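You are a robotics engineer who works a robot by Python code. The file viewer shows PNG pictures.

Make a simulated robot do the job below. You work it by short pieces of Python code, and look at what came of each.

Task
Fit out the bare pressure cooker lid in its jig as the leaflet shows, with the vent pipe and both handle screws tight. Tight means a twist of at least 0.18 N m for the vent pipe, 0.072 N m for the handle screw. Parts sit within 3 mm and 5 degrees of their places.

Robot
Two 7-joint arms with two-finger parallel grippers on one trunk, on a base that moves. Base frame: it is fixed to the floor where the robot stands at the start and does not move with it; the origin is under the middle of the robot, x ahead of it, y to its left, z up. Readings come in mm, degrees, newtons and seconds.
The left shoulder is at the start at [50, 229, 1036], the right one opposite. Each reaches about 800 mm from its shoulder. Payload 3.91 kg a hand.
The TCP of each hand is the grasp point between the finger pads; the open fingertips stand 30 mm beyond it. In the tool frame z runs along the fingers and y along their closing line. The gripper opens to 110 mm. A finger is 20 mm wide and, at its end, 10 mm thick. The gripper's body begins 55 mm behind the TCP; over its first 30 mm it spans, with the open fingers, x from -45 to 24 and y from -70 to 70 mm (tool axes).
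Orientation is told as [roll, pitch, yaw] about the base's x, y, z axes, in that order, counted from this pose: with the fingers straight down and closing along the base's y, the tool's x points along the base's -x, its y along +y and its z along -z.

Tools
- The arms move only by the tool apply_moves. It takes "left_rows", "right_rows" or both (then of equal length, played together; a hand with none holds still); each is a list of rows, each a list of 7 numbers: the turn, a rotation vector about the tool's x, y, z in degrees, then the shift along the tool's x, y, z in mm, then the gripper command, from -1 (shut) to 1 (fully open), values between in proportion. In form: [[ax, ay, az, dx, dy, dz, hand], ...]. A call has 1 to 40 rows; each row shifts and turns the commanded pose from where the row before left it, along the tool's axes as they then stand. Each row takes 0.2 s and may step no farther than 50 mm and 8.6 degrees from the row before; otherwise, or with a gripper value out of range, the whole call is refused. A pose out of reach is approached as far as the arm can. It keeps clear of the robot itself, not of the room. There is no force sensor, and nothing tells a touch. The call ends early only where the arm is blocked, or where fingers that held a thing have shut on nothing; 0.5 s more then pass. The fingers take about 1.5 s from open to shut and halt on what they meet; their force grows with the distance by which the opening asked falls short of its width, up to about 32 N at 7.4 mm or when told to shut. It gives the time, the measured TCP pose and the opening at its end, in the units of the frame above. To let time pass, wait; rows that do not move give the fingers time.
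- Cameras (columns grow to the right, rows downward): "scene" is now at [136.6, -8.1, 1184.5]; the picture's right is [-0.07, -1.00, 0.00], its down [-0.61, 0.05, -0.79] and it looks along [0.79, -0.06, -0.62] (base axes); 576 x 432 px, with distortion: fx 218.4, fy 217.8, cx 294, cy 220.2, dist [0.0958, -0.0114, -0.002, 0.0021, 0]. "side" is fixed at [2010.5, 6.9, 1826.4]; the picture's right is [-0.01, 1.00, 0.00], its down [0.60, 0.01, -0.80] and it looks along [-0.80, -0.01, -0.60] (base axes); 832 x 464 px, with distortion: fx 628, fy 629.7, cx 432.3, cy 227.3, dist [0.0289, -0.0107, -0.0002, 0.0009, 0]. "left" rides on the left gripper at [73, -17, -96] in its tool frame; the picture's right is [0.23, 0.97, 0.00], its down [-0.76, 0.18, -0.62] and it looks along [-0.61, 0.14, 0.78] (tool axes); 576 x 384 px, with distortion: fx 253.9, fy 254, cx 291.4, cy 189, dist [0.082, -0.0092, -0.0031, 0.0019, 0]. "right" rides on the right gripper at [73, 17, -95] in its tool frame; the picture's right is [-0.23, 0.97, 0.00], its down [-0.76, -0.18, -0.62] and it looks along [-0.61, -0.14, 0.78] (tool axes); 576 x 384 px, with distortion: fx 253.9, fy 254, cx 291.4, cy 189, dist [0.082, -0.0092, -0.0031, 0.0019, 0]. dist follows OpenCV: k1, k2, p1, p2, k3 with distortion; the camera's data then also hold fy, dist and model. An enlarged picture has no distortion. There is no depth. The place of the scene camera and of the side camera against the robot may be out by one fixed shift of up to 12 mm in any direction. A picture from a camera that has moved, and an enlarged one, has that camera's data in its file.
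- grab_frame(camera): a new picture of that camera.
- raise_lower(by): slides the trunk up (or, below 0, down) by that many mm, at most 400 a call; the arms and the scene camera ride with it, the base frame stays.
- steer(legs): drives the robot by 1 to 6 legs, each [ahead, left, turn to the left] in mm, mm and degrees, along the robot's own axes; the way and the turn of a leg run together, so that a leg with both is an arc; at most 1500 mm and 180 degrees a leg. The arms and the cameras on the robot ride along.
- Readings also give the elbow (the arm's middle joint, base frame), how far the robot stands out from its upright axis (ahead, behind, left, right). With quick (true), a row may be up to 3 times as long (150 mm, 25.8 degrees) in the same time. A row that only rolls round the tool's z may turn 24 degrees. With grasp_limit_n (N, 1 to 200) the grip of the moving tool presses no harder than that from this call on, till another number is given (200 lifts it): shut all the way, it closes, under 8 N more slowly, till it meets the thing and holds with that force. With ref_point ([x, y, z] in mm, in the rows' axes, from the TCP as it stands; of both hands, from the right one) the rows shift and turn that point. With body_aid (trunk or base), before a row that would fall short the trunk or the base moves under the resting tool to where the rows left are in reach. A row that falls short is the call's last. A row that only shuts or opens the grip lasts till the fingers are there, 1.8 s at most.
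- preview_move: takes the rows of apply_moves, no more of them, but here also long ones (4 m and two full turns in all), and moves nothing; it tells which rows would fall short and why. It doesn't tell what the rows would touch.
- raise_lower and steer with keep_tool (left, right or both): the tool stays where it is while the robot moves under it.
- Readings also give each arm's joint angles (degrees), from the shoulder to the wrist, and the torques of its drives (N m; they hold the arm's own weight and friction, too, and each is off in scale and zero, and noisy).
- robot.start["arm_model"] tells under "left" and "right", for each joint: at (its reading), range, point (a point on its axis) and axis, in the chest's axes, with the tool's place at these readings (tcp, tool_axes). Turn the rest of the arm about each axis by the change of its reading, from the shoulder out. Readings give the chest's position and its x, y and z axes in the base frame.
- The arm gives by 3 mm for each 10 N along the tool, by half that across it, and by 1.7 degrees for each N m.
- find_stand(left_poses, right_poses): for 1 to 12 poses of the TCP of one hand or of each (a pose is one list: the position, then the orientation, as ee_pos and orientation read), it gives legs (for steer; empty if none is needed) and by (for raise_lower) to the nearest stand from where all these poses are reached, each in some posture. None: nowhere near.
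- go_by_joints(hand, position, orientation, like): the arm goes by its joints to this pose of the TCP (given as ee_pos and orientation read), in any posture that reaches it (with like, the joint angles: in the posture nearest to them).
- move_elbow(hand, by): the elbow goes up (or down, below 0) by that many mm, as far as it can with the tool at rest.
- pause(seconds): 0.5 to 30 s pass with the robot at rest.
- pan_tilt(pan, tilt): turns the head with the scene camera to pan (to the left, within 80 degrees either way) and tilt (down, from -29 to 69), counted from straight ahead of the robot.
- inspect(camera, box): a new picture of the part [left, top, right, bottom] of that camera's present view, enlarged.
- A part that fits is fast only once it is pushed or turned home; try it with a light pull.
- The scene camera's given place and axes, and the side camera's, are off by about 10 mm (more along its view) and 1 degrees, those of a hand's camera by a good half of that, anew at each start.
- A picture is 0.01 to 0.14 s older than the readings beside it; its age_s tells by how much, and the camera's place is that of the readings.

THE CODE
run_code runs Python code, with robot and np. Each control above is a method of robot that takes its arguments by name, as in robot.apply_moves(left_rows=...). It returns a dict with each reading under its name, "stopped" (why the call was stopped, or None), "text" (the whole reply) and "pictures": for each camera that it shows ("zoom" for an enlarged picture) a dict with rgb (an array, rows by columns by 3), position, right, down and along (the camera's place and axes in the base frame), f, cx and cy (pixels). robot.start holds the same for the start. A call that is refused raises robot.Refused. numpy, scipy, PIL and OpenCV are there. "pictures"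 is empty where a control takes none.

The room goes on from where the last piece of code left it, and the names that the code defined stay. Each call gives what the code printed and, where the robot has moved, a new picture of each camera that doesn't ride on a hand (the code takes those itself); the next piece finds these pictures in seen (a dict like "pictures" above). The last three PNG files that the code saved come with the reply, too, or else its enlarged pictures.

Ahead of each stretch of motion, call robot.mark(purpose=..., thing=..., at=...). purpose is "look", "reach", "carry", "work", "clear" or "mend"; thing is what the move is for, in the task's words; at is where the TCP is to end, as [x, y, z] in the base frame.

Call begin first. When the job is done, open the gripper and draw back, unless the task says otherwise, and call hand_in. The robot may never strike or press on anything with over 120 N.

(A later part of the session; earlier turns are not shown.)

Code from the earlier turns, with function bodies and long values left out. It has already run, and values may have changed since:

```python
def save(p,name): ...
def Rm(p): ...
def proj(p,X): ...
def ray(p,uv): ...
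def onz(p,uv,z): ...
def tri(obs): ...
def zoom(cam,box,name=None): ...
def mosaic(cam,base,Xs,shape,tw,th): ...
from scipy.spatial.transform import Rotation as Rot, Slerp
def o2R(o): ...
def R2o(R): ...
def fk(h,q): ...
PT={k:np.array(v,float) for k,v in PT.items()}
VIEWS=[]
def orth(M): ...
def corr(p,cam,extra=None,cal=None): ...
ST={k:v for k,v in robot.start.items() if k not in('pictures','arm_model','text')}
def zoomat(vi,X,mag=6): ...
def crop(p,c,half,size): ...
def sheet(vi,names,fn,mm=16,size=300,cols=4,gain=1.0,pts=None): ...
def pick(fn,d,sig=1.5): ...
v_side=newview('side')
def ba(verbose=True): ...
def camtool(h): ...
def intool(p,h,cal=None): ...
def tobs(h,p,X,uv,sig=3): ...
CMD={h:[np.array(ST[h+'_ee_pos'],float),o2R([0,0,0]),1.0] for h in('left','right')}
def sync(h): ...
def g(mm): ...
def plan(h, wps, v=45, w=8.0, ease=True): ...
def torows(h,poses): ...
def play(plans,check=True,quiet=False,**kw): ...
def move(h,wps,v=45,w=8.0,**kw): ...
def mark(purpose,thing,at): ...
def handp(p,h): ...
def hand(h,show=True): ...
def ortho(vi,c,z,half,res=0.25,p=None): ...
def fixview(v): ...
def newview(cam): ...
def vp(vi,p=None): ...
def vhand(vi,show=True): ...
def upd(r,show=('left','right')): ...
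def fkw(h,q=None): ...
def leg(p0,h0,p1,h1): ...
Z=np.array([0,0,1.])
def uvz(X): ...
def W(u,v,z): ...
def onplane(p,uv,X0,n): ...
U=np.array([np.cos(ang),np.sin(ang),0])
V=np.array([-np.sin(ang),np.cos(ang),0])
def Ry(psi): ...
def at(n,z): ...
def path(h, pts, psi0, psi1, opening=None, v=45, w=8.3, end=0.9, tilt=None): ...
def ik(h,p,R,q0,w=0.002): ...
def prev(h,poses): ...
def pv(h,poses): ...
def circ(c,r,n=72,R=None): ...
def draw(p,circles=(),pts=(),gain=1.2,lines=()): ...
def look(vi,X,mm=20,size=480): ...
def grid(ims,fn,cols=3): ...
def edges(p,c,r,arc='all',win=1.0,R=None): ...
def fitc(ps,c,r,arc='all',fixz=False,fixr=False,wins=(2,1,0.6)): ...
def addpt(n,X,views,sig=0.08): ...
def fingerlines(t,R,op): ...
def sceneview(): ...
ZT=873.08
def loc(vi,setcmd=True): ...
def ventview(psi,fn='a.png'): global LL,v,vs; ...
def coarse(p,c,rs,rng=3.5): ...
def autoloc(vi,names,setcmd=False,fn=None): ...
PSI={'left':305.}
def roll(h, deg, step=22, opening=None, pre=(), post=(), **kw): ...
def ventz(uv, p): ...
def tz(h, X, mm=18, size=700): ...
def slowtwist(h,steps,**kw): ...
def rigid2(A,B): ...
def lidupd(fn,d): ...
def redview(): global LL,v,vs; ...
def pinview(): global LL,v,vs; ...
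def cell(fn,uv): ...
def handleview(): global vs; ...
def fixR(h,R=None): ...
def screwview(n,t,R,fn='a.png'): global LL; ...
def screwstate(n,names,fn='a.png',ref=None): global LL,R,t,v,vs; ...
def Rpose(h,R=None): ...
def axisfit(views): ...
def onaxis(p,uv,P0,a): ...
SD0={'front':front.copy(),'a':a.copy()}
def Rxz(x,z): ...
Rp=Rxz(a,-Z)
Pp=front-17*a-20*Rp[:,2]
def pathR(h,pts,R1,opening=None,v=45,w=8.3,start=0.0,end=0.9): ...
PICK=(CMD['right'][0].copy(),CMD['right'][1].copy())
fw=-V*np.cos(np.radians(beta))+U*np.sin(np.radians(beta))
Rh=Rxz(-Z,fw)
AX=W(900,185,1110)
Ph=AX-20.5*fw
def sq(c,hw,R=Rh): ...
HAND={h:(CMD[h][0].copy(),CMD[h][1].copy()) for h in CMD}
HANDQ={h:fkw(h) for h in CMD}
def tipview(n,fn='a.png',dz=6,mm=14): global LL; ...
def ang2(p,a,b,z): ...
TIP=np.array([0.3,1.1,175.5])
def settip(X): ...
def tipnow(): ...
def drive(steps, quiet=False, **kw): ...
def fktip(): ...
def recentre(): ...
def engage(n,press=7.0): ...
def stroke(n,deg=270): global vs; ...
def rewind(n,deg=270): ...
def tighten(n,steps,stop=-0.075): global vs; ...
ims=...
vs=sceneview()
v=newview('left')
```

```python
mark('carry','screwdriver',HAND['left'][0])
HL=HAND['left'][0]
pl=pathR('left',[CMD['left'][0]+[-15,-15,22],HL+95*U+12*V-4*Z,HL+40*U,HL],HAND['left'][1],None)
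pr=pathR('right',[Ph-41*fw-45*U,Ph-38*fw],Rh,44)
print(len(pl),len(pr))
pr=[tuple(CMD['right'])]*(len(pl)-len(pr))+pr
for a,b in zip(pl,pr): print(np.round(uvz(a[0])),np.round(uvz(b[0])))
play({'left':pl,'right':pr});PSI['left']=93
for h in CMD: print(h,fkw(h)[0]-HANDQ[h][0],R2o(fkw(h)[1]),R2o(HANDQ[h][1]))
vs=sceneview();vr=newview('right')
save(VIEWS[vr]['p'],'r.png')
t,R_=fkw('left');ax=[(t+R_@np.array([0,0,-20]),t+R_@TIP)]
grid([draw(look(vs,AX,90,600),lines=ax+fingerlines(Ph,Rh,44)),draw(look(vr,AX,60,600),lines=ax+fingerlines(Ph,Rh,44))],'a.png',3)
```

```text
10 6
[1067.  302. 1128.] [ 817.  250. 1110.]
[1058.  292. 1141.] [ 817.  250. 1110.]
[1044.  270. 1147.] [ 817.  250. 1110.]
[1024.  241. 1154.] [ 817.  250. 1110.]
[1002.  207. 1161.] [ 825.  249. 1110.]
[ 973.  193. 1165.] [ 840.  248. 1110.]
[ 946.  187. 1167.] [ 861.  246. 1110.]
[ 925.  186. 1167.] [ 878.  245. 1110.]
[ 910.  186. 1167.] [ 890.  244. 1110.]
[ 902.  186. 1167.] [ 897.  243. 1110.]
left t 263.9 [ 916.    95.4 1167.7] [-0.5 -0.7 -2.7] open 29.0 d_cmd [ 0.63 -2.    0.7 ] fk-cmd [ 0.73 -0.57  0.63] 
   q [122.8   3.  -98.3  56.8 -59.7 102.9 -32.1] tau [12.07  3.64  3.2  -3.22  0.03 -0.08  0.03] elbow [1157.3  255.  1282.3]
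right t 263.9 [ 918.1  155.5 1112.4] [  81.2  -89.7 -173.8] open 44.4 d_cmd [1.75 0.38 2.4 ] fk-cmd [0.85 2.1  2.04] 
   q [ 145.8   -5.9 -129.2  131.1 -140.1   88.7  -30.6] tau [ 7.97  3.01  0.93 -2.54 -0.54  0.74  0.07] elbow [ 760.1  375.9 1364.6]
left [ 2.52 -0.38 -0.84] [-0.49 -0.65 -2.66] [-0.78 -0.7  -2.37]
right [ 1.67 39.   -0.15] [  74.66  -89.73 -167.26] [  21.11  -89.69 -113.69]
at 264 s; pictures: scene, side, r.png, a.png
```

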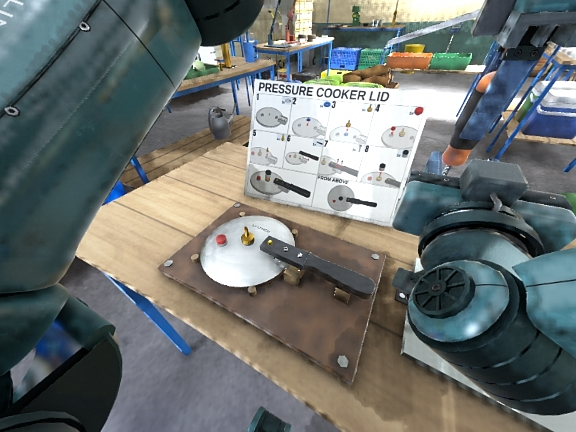

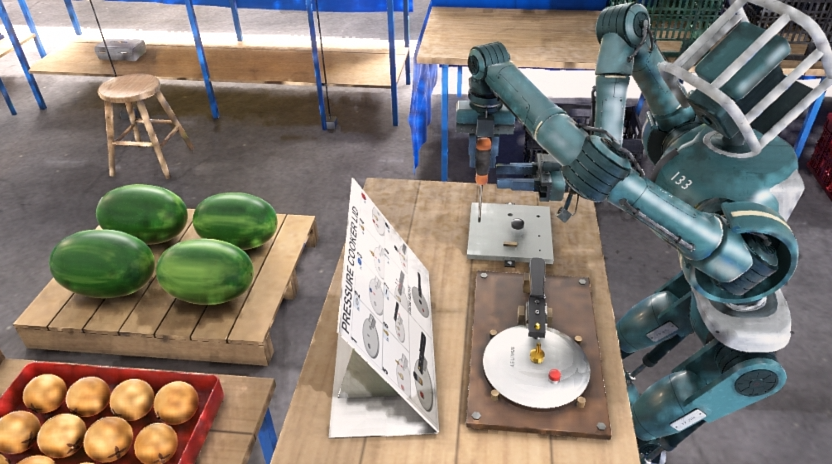

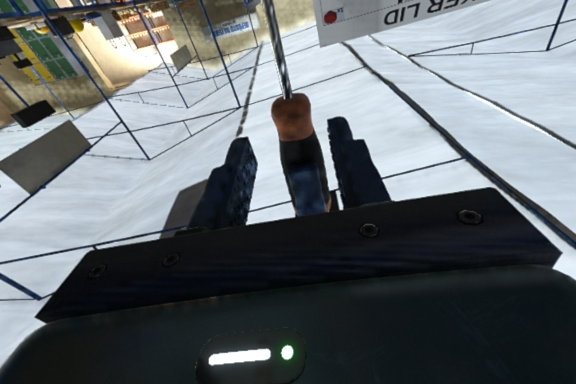

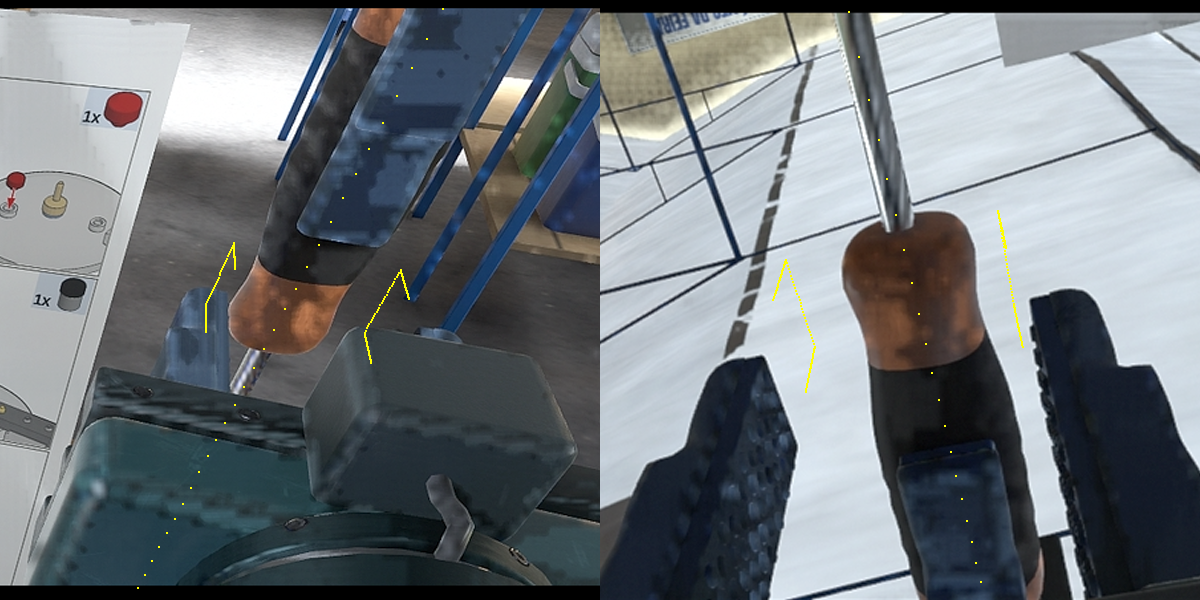

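```python
Ph2=Ph+np.array([0.8,-1.0,-0.5])
mark('reach','screwdriver',Ph2)
move('right',[(Ph2-6*fw,None,None,14),(Ph2,None,None,6),(None,None,0)])
print(ST['right_opening'] if 'right_opening' in ST else [k for k in ST], ST['left_joint torques'])
vs=sceneview();vr=newview('right')
grid([draw(look(vs,AX,90,600)),draw(look(vr,AX,60,600))],'a.png',3)
```

```text
right t 265.8 [ 916.2  115.6 1112.2] [  82.4  -89.7 -174.9] open 26.4 d_cmd [ 0.76 -0.56  2.7 ] fk-cmd [0.96 0.88 2.43] 
   q [ 143.3   -5.3 -133.4  124.5 -144.3   83.4  -32.6] tau [ 9.48  3.3   0.26 -2.66 -0.15  0.97  0.06] elbow [ 760.4  362.7 1355.5]
26.4 [11.79, 4.73, 2.96, -3.55, -0.2, 0.46, 0.03]
at 266 s; pictures: scene, side, a.png
```

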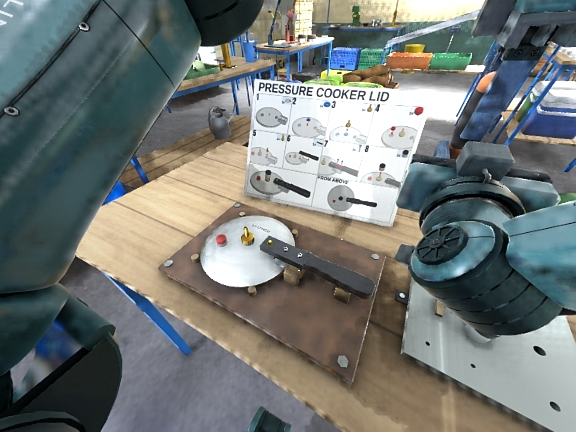

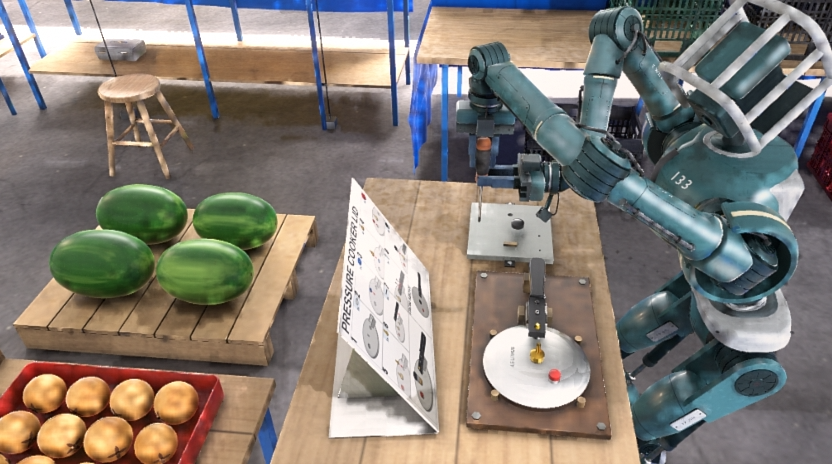

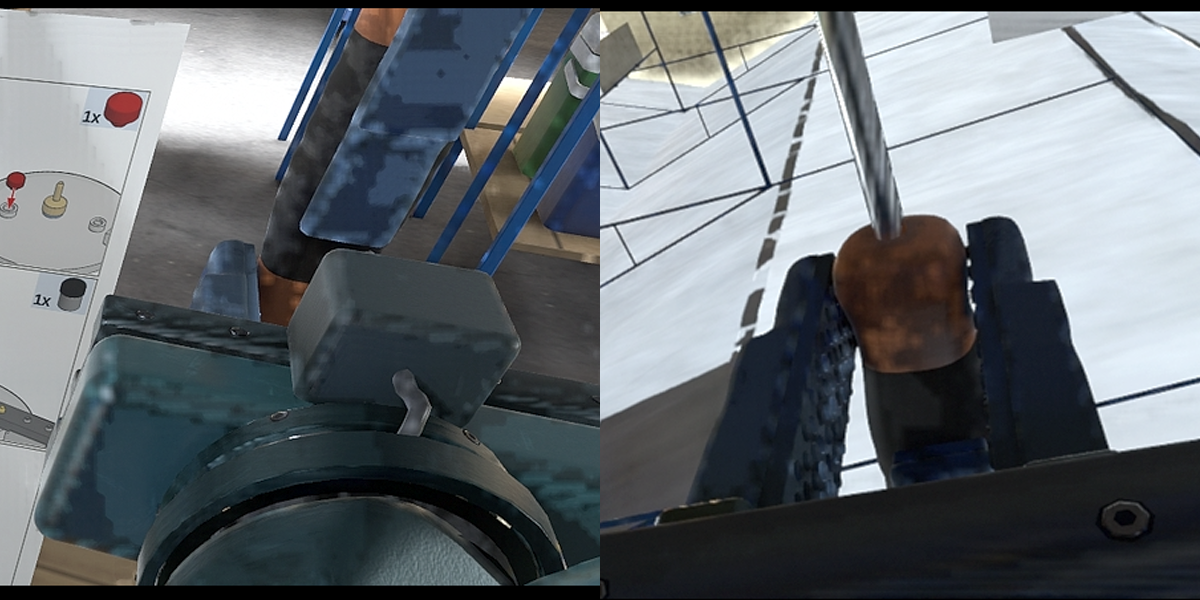

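```python
LP=W(1030,262,1205)
mark('clear','screwdriver',LP)
pl=[(CMD['left'][0].copy(),CMD['left'][1].copy(),g(46))]+pathR('left',[HL+22*Z+8*U,HL+38*Z+55*U+4*V,LP],Ry(93),46)
play({'left':pl})
pr=pathR('right',[Pp+120*Z+45*V+15*U,Pp+35*Z,Pp+14*Z],Rp,None,end=0.85)
print(pv('right',pr))
tipR=Rh.T@(HL+HAND['left'][1]@TIP-Ph);print(tipR)
for p,R_,_ in pr: print(np.round(uvz(p)),'tip',np.round(uvz(p+R_@tipR)),'cam',np.round(uvz(p+R_@np.array([73,17,-95]))))
vr=newview('right');vs=sceneview()
grid([draw(look(vs,AX,90,600)),draw(look(vr,AX,60,600))],'a.png',3)
```

```text
left t 268.9 [1052.4  159.7 1205.1] [-0.1  0.1 -2.7] open 45.7 d_cmd [ 1.82 -0.98  0.1 ] fk-cmd [ 0.82  0.89 -0.7 ] 
   q [131.2  30.  -95.9  86.6 -54.5 106.3 -26.9] tau [ 9.32 -0.88  3.46 -3.94  0.06  0.04 -0.01] elbow [1303.8  290.  1297.8]
every row is in reach
[118.49   3.85  20.51]
[ 896.  202. 1107.] tip [909. 189. 988.] cam [ 923.  301. 1042.]
[ 890.  197. 1102.] tip [912. 192. 984.] cam [ 930.  297. 1048.]
[ 882.  190. 1095.] tip [914. 191. 979.] cam [ 935.  290. 1053.]
[ 872.  181. 1087.] tip [913. 188. 974.] cam [ 937.  278. 1056.]
[ 859.  170. 1077.] tip [910. 181. 968.] cam [ 935.  263. 1059.]
[ 845.  158. 1065.] tip [905. 172. 961.] cam [ 929.  244. 1060.]
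[ 828.  143. 1051.] tip [897. 159. 954.] cam [ 919.  222. 1060.]
[ 810.  128. 1036.] tip [888. 144. 946.] cam [ 906.  197. 1058.]
[ 792.  113. 1021.] tip [879. 128. 940.] cam [ 892.  171. 1056.]
[ 779.   99. 1005.] tip [873. 112. 932.] cam [ 880.  145. 1052.]
[775.  88. 985.] tip [876.  97. 920.] cam [ 876.  121. 1043.]
[772.  79. 967.] tip [878.  83. 911.] cam [ 870.   98. 1035.]
[769.  70. 951.] tip [880.  69. 904.] cam [ 863.   76. 1028.]
[767.  63. 938.] tip [881.  55. 900.] cam [ 854.   55. 1022.]
[765.  58. 927.] tip [880.  41. 897.] cam [ 843.   35. 1016.]
[765.  58. 917.] tip [880.  39. 890.] cam [ 840.   31. 1008.]
[765.  58. 910.] tip [880.  39. 883.] cam [ 840.   31. 1001.]
[765.  58. 906.] tip [880.  39. 878.] cam [840.  31. 996.]
at 269 s; pictures: scene, side, a.png
```

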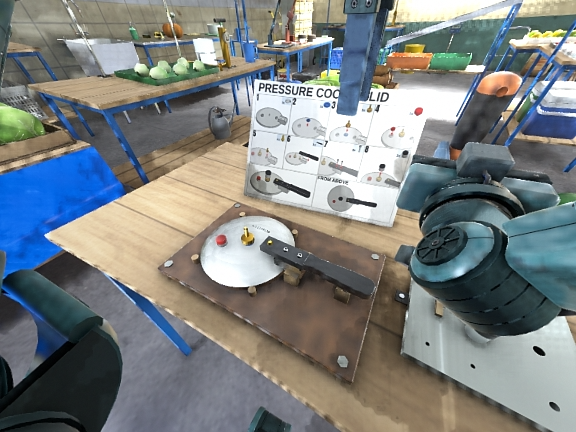

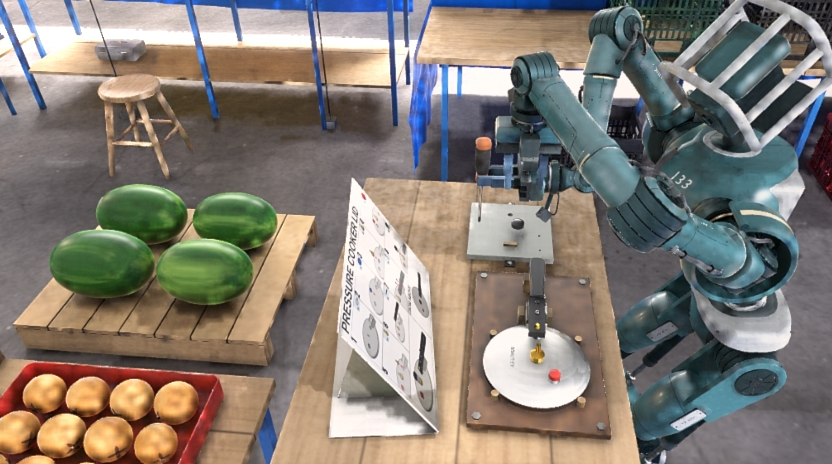

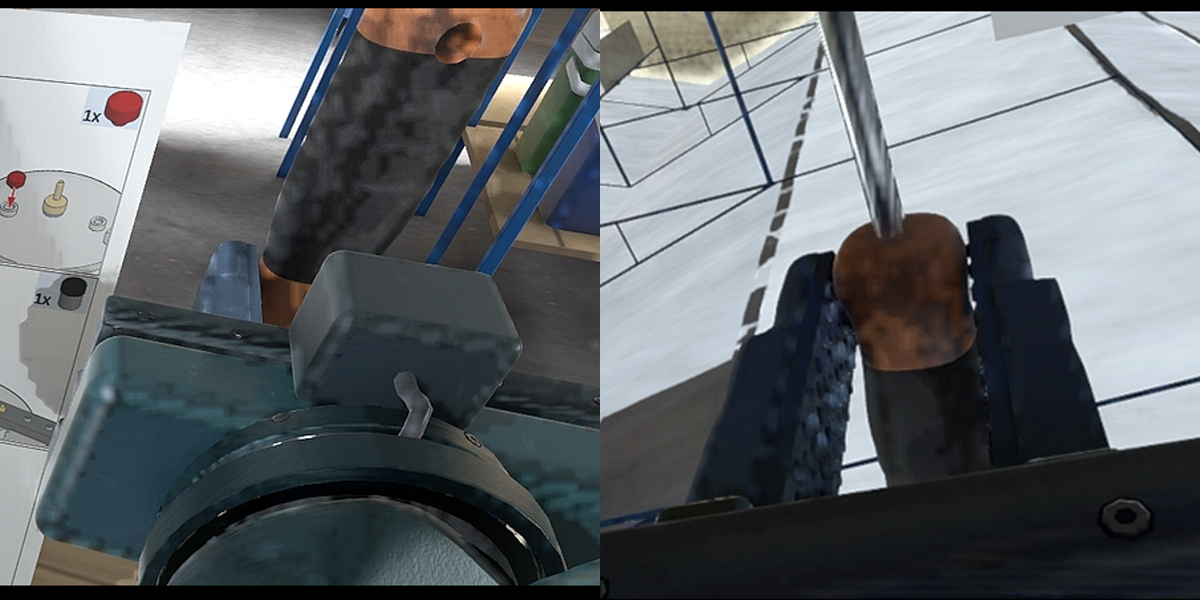

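```python
mark('carry','screwdriver',PICK[0])
play({'right':pr})
vr=newview('right');vs=sceneview();t,R_=fkw('right')
print(R2o(R_),R2o(Rp),SD0)
save(VIEWS[vr]['p'],'r.png')
L=fingerlines(t,R_,26.4)+[(t+R_@np.array([-90,-3,20.5]),t+R_@tipR)]
ims=[draw(look(vr,t+R_@np.array([50,0,20]),75,600),lines=L)]
try: ims.append(draw(look(vs,t+R_@np.array([20,0,20]),120,600),lines=L))
except Exception as e: print(e)
ims.append(draw(look(v_side,t+R_@np.array([20,0,20]),100,600),lines=L))
grid(ims,'a.png',3)
```

```text
right t 272.9 [768.5 -17.2 905.7] [ -0.1  -3.1 167.1] open 26.4 d_cmd [ 1.77 -0.16  0.04] fk-cmd [1.8  1.22 1.25] 
   q [  96.6    8.7 -114.4   42.2  -70.4   81.5  -52.5] tau [16.92 -0.47  2.67 -1.45 -0.1  -0.18  0.08] elbow [ 675.1  255.4 1144.5]
[ -0.09  -3.05 167.12] [  0.    -3.3  167.06] {'front': array([782.15, -20.58, 870.72]), 'a': array([ 0.97, -0.22, -0.06])}
at 273 s; pictures: scene, side, r.png, a.png
```

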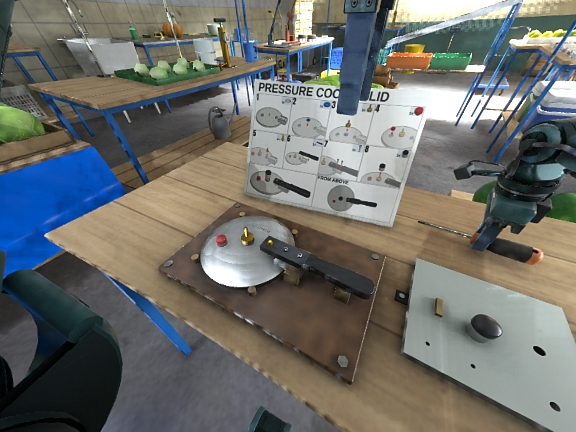

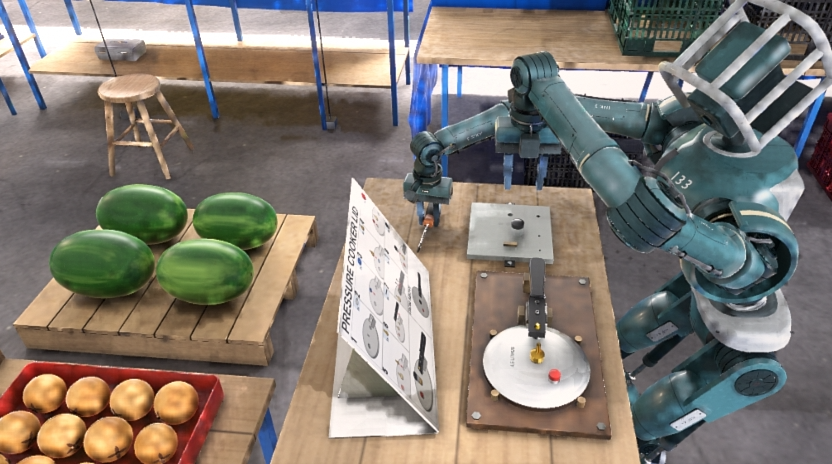

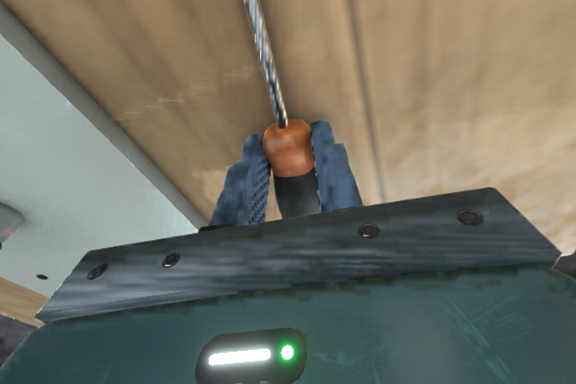

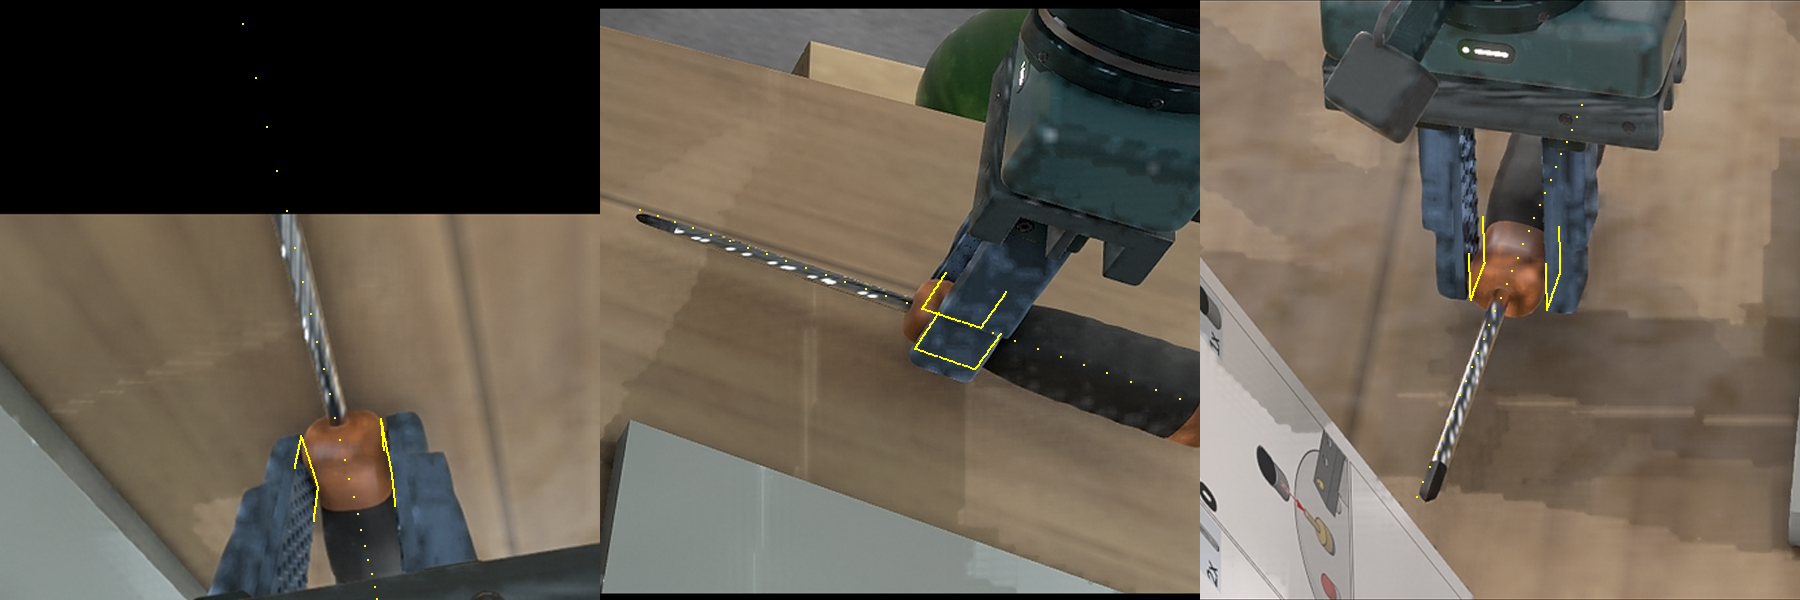

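```python
Pd=Pp+np.array([-1.5,-0.5,-0.6])
move('right',[(Pd+3*Z,None,None,6),(Pd,None,None,1.6)])
mark('clear','screwdriver',Pd)
move('right',[(None,None,42)])
vr=newview('right');vs=sceneview();t,R_=fkw('right')
L=[(SD0['front']-100*SD0['a'],SD0['front']+100*SD0['a'])]
ims=[draw(look(vr,t+R_@np.array([10,0,20]),55,600),lines=L),draw(look(vs,t+R_@np.array([10,0,20]),120,600),lines=L),draw(look(v_side,t+R_@np.array([20,0,20]),100,600),lines=L)]
grid(ims,'a.png',3)
```

```text
right t 273.9 [767.3 -18.  891.5] [  0.   -3.1 167.1] open 26.4 d_cmd [ 2.07 -0.46  0.44] fk-cmd [1.94 1.11 1.51] 
   q [  95.1    8.5 -114.6   41.5  -70.9   80.3  -52.8] tau [15.48 -1.3   2.57 -1.91 -0.1  -0.26  0.03] elbow [ 677.4  257.3 1138.9]
right t 274.7 [766.8 -17.6 891.4] [  0.   -3.1 167.1] open 42.6 d_cmd [ 1.57 -0.06  0.34] fk-cmd [2.57 1.52 0.3 ] 
   q [  95.     8.5 -114.6   41.6  -70.9   80.2  -52.8] tau [16.44 -0.45  2.62 -1.75 -0.04 -0.09  0.03] elbow [ 673.3  256.9 1133.7]
at 275 s; pictures: scene, side, a.png
```

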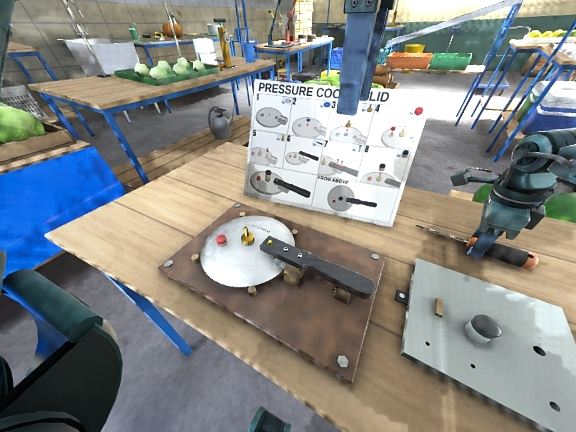

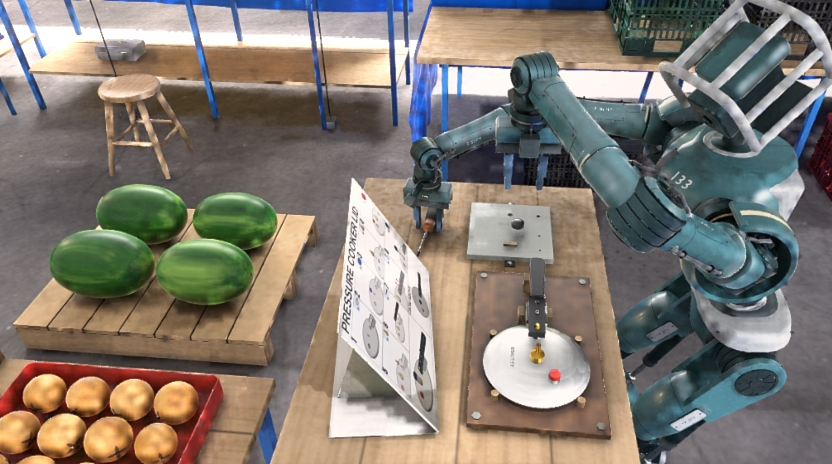

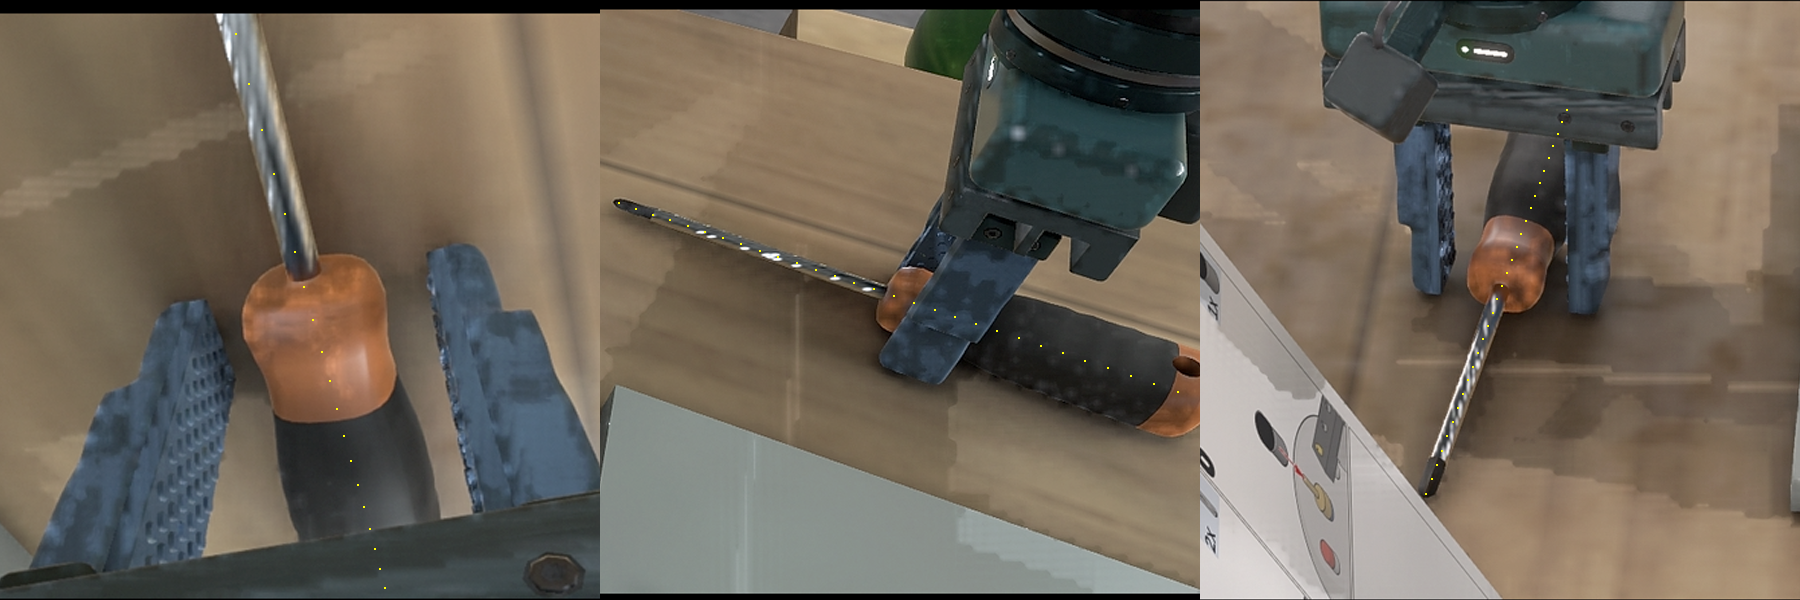

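```python
RP=W(520,290,1070)
R1=Rot.from_euler('z',-35,degrees=True).as_matrix()@Rp
pr=pathR('right',[Pd+45*Z,Pd+100*Z-30*U+25*V,RP],R1,None,start=0.3,end=1.0)
print(pv('right',pr),len(pr))
WH=at('weight',ZT+33+30+22)
pl=path('left',[WH+60*Z+25*U,WH],93,93,50)
print(pv('left',pl),len(pl),uvz(WH))
wz=lambda z:at('weight',ZT+z)
C=[(wz(0),14.5),(wz(22),16),(wz(31),16)]
grid([draw(look(vs,wz(16),35,700),C),draw(look(v_side,wz(16),35,700),C)],'a.png',3)
vl=newview('left');save(VIEWS[vl]['p'],'l.png')
C=[(PT['vtop'],3),(PT['vtop']-1*Z,4),(at('vtop',914),12)]
grid([draw(look(vs,at('vtop',925),30,700),C),draw(look(v_side,at('vtop',925),30,700),C)],'b.png',3)
```

```text
every row is in reach 14
left hand would fall short: row 9, 10, 11, 12, 13 (row 9: the arm would meet the other arm; short by 4.0 mm and 0.0 degrees; another posture of the arm reaches the last pose; with body_aid the robot looks for a place from which the rows are in reach) 13 [778.23 274.35 958.08]
at 275 s; pictures: scene, side, a.png, l.png, b.png
```

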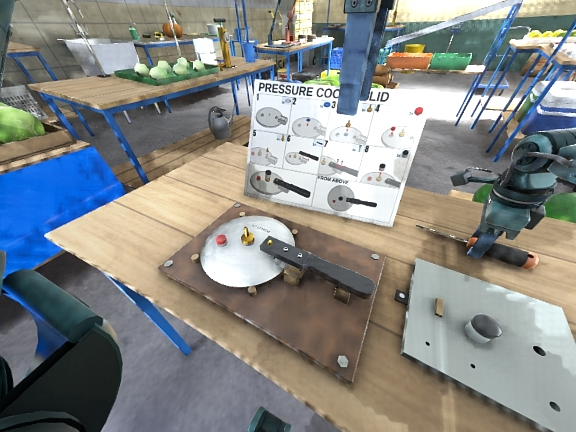

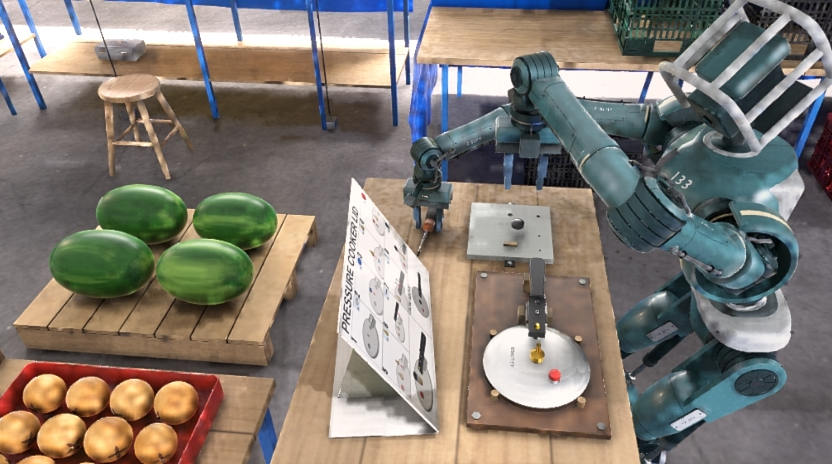

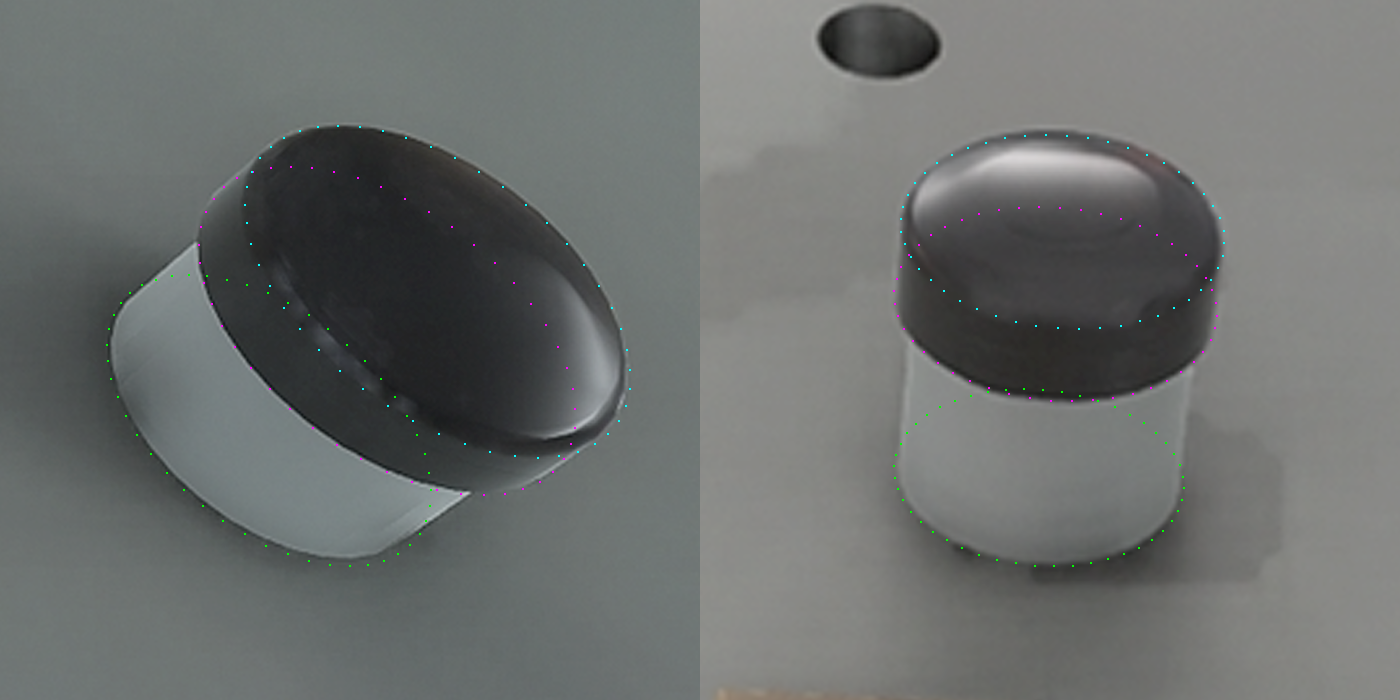

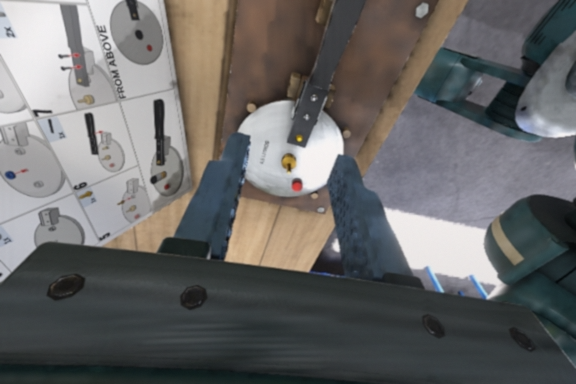

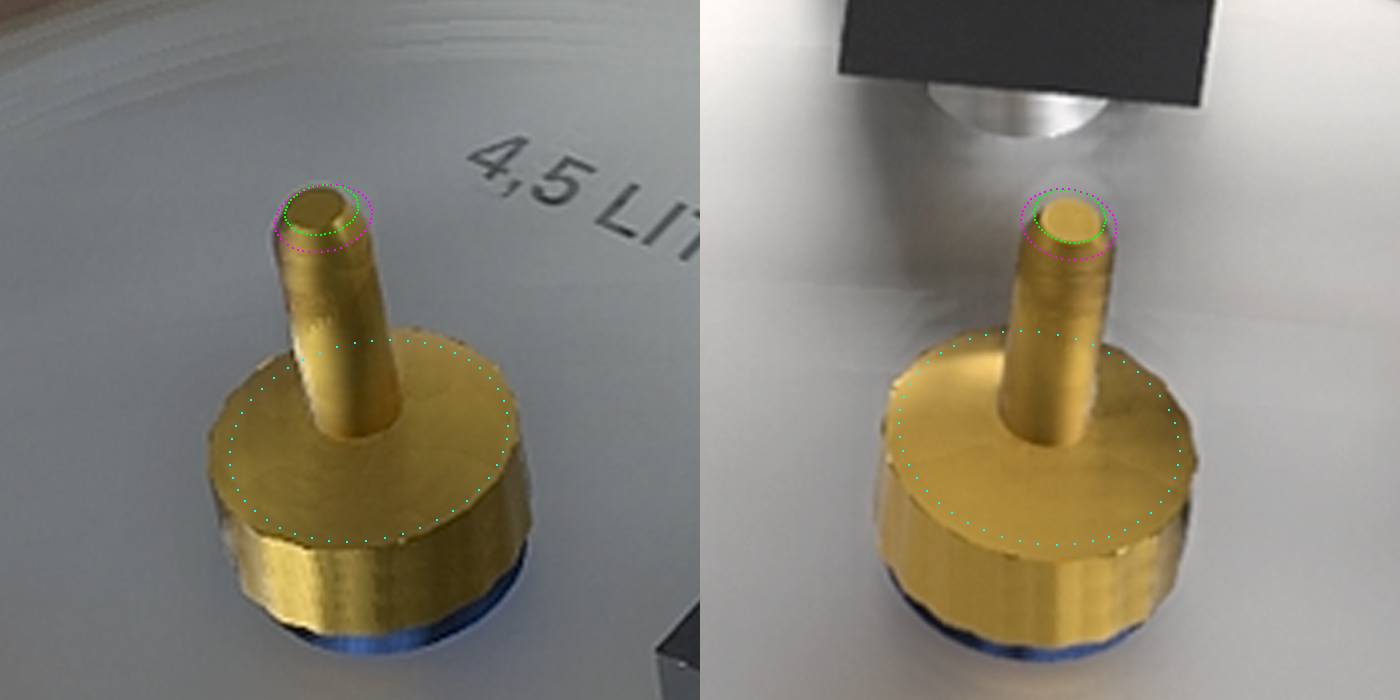

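```python
a_,b_=look(vs,at('vtop',925),30,700),look(v_side,at('vtop',925),30,700)
VT,res=tri([(a_,(316,208)),(b_,(371,220))]);print(VT,res,PT['vtop'])
mark('clear','screwdriver',RP)
play({'right':pr})
pl=path('left',[WH+60*Z+25*U,WH],93,93,50)
tx=pv('left',pl);print(tx)
if 'every row is in reach' in tx:
    mark('reach','weight',at('weight',ZT+43))
    play({'left':pl})
    vl=newview('left');vs=sceneview();t,R_=fkw('left');save(VIEWS[vl]['p'],'l.png')
    C=[(wz(0),14.5),(wz(22),16),(wz(31),16)];L=fingerlines(t,R_,ST['left_opening'])
    grid([draw(look(vl,wz(30),45,650),C,lines=L),draw(look(vs,wz(35),55,650),C,lines=L),draw(look(v_side,wz(35),55,650),C,lines=L)],'a.png',3)
```

```text
[1218.64  189.95  941.9 ] [0.05, 0.05] [1218.18  189.88  941.93]
right t 278.0 [ 547.7  239.4 1070.4] [  0.   -3.1 132. ] open 42.6 d_cmd [1.98 1.3  0.4 ] fk-cmd [2.05 1.54 0.75] 
   q [ 137.5   70.2 -120.3  104.9  -72.4  103.6  -15.7] tau [ 8.14 -7.1   4.74 -1.2   0.    0.03  0.04] elbow [ 441.   502.2 1199.3]
every row is in reach
left t 281.0 [801.3 196.7 957.9] [ 0.   0.1 -2.7] open 49.9 d_cmd [ 0.09 -0.74 -0.18] fk-cmd [ 0.32  0.41 -0.38] 
   q [ 109.4   -9.  -106.8   76.8  -66.    76.1   -6.9] tau [11.02  3.22  3.9  -3.04  0.   -0.1  -0.02] elbow [1093.   233.8 1210.9]
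at 281 s; pictures: scene, side, l.png, a.png
```

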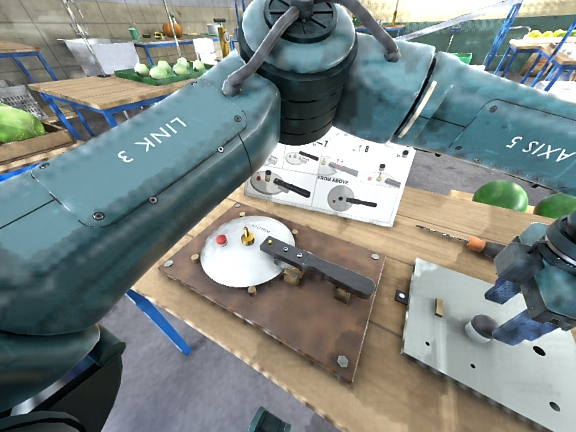

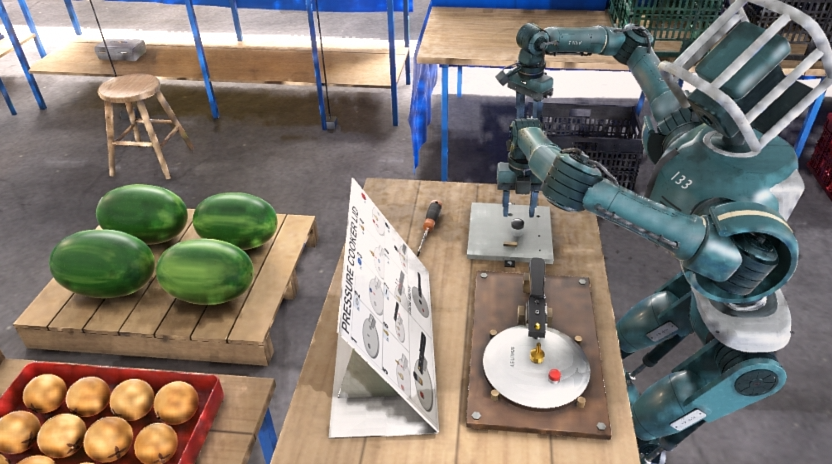

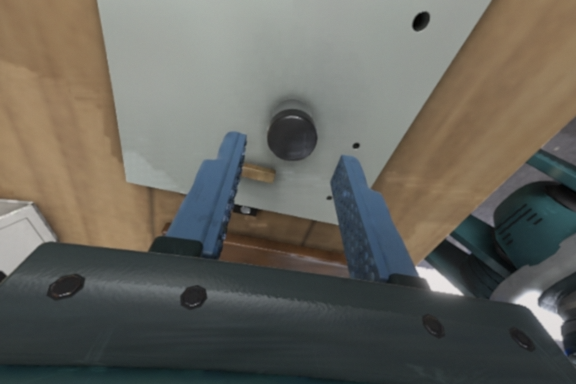

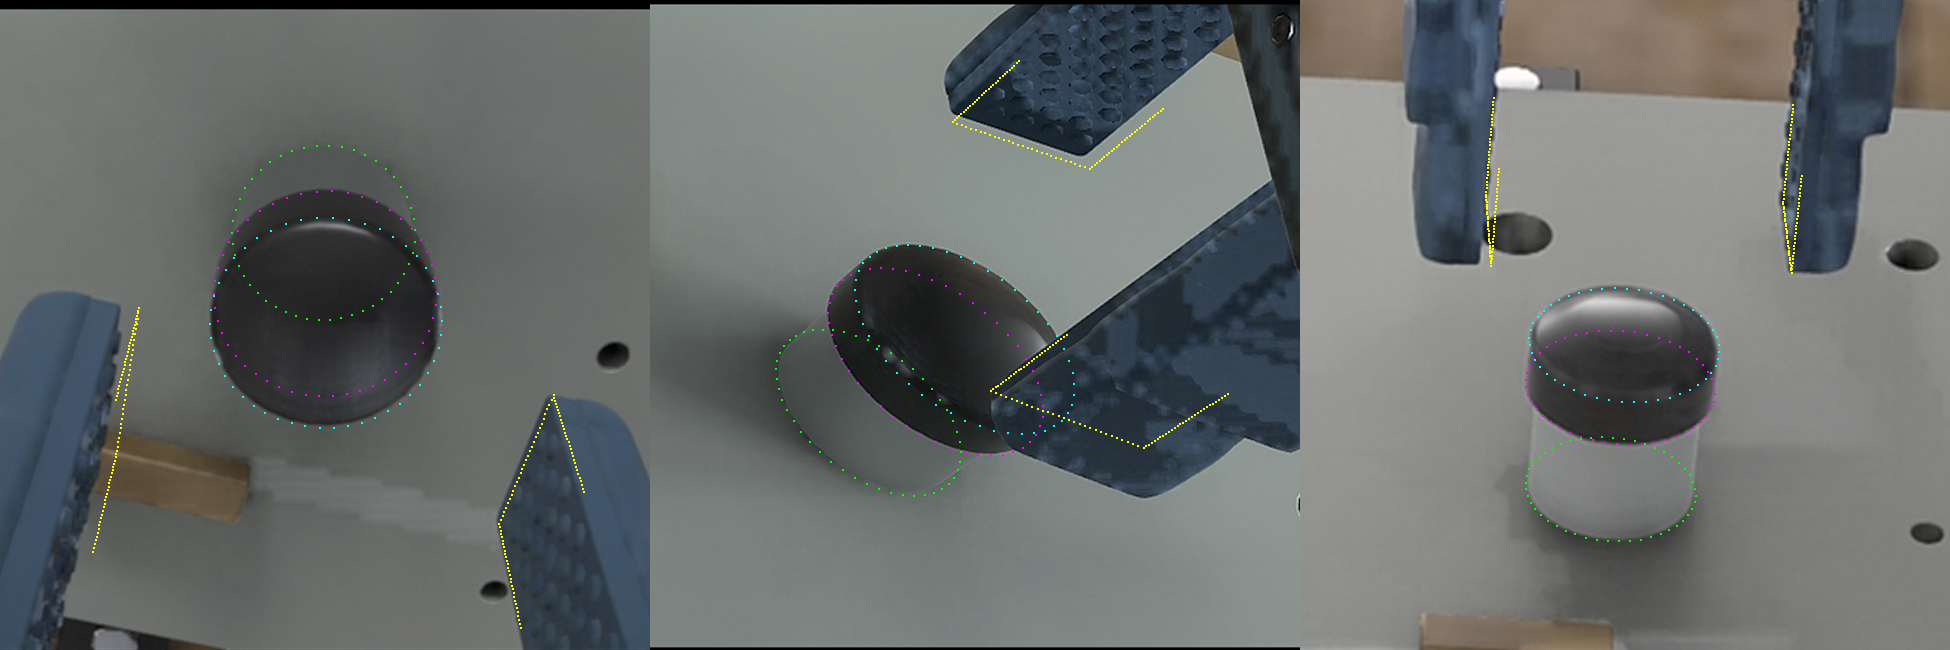

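```python
PT['vtop']=VT
GW=at('weight',ZT+43)+np.array([-0.2,0.4,0.3])
move('left',[(GW+8*Z,None,None,14),(GW,None,None,8),(None,None,0)])
vl=newview('left');vs=sceneview();t,R_=fkw('left');WT=R_.T@(wz(0)-t);print('weight bottom in tool (fk)',WT)
L=fingerlines(t,R_,ST['left_opening'])
grid([draw(look(vl,wz(16),35,650),C,lines=L),draw(look(vs,wz(16),35,650),C,lines=L),draw(look(v_side,wz(16),35,650),C,lines=L)],'a.png',3)
wref=tz('left',[0,0,25],30,700)
```

```text
left t 282.9 [801.4 196.6 919.1] [ 0.1  0.1 -2.5] open 30.7 d_cmd [ 0.39 -1.24  2.72] fk-cmd [-0.3   0.75  1.04] 
   q [ 105.6   -9.9 -109.8   77.1  -68.9   72.3   -5.5] tau [11.14  2.73  3.98 -2.2  -0.06 -0.02 -0.02] elbow [1088.6  231.9 1190.8]
weight bottom in tool (fk) [-0.69 -1.24 44.33]
at 283 s; pictures: scene, side, a.png
```

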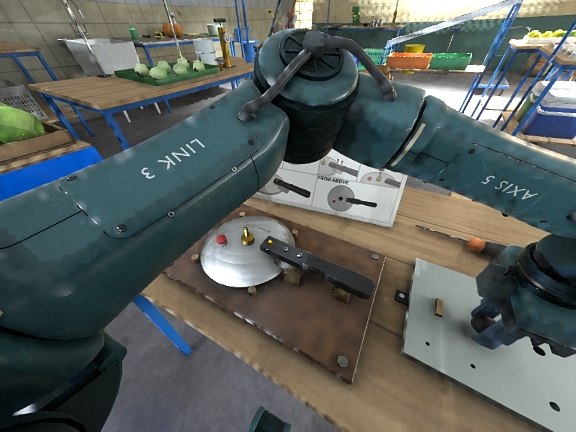

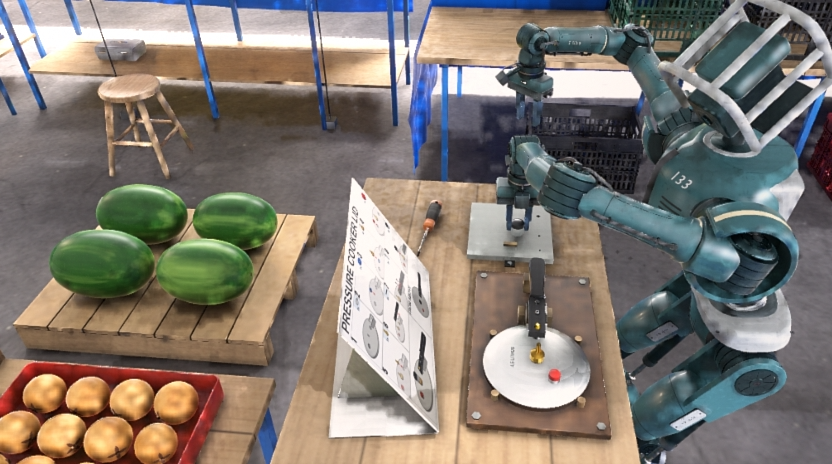

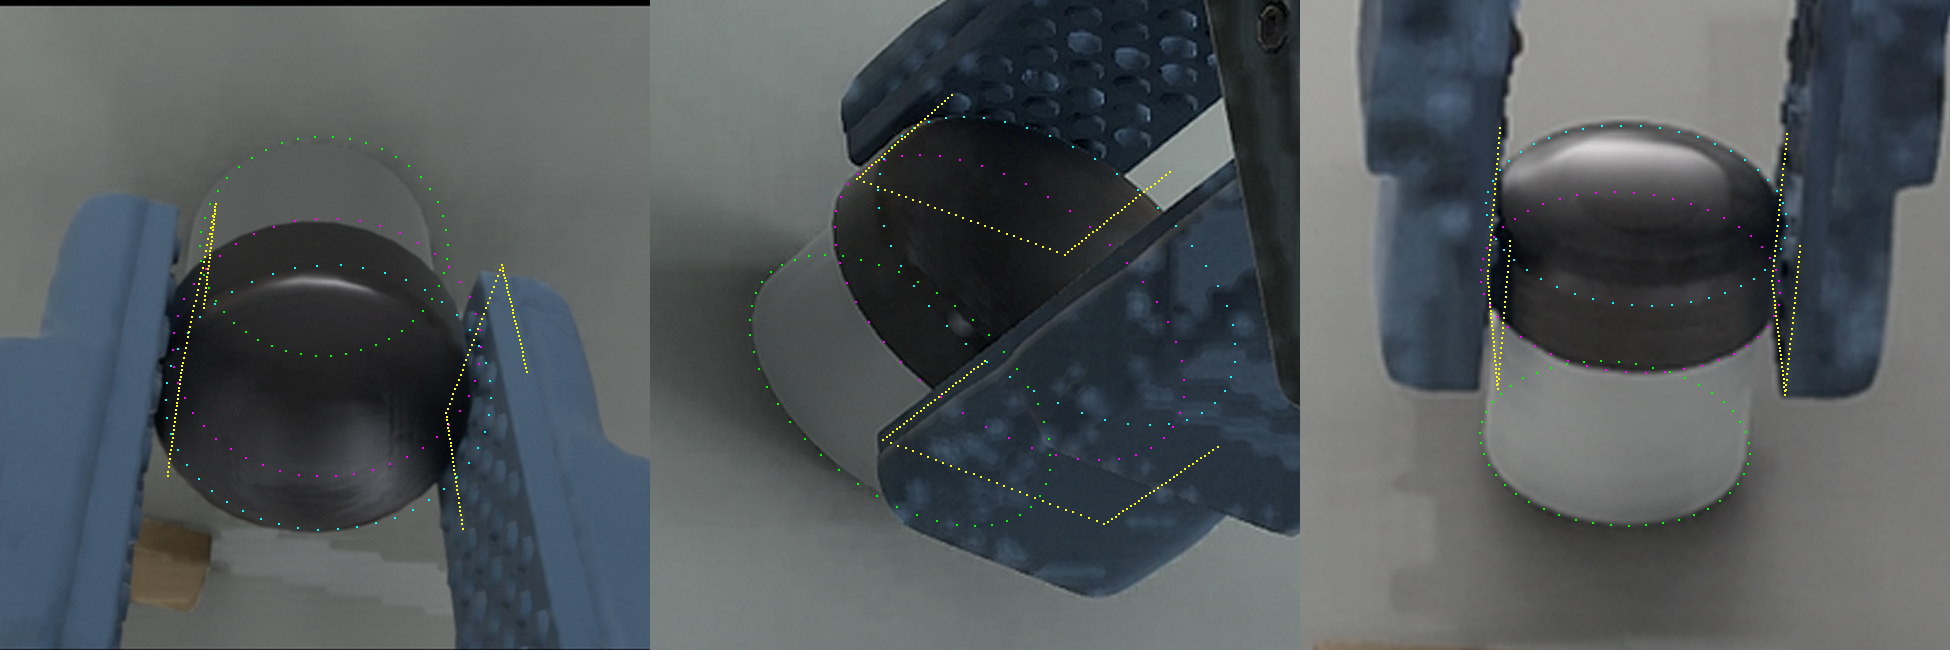

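```python
OFF=GW-wz(0)
HV=VT+5*Z+OFF
mark('carry','weight',at('vtop',920)+OFF)
pl=plan('left',[(GW+4*Z,None,None,4),(GW+14*Z,None,None,10)],45,8.0)
keep=CMD['left'];CMD['left']=list(pl[-1])
pl+=path('left',[GW+40*Z,GW+85*Z+70*U,HV+22*Z-50*U,HV+14*Z-8*U,HV],93,93);CMD['left']=keep
play({'left':pl})
vl=newview('left');vs=sceneview();t,R_=fkw('left');B=t+R_@WT;print('fk bottom',B,'target',VT+5*Z)
def wc(B): return [(B,14.3),(B+22*Z,16),(B+31*Z,16)]
B0=VT+5*Z
P3=[look(vl,B0+10*Z,38,650),look(vs,B0+8*Z,35,650),look(v_side,B0+8*Z,35,650)]
grid([draw(p,wc(B0),pts=[VT]) for p in P3],'a.png',3)
grid([draw(wref),draw(tz('left',[0,0,25],30,700))],'b.png',2)
```

```text
left t 286.7 [1219.2  189.3  990.8] [ 0.1  0.1 -2.6] open 30.7 d_cmd [ 0.76 -1.05  0.6 ] fk-cmd [ 0.94  1.6  -0.15] 
   q [ 123.5   68.5 -115.6  121.6  -76.7   88.9  -36.4] tau [ 7.25 -5.19  4.2  -1.27  0.   -0.08  0.03] elbow [1459.1  375.4 1179.9]
fk bottom [1219.88  190.81  945.71] target [1218.64  189.95  946.9 ]
at 287 s; pictures: scene, side, a.png, b.png
```

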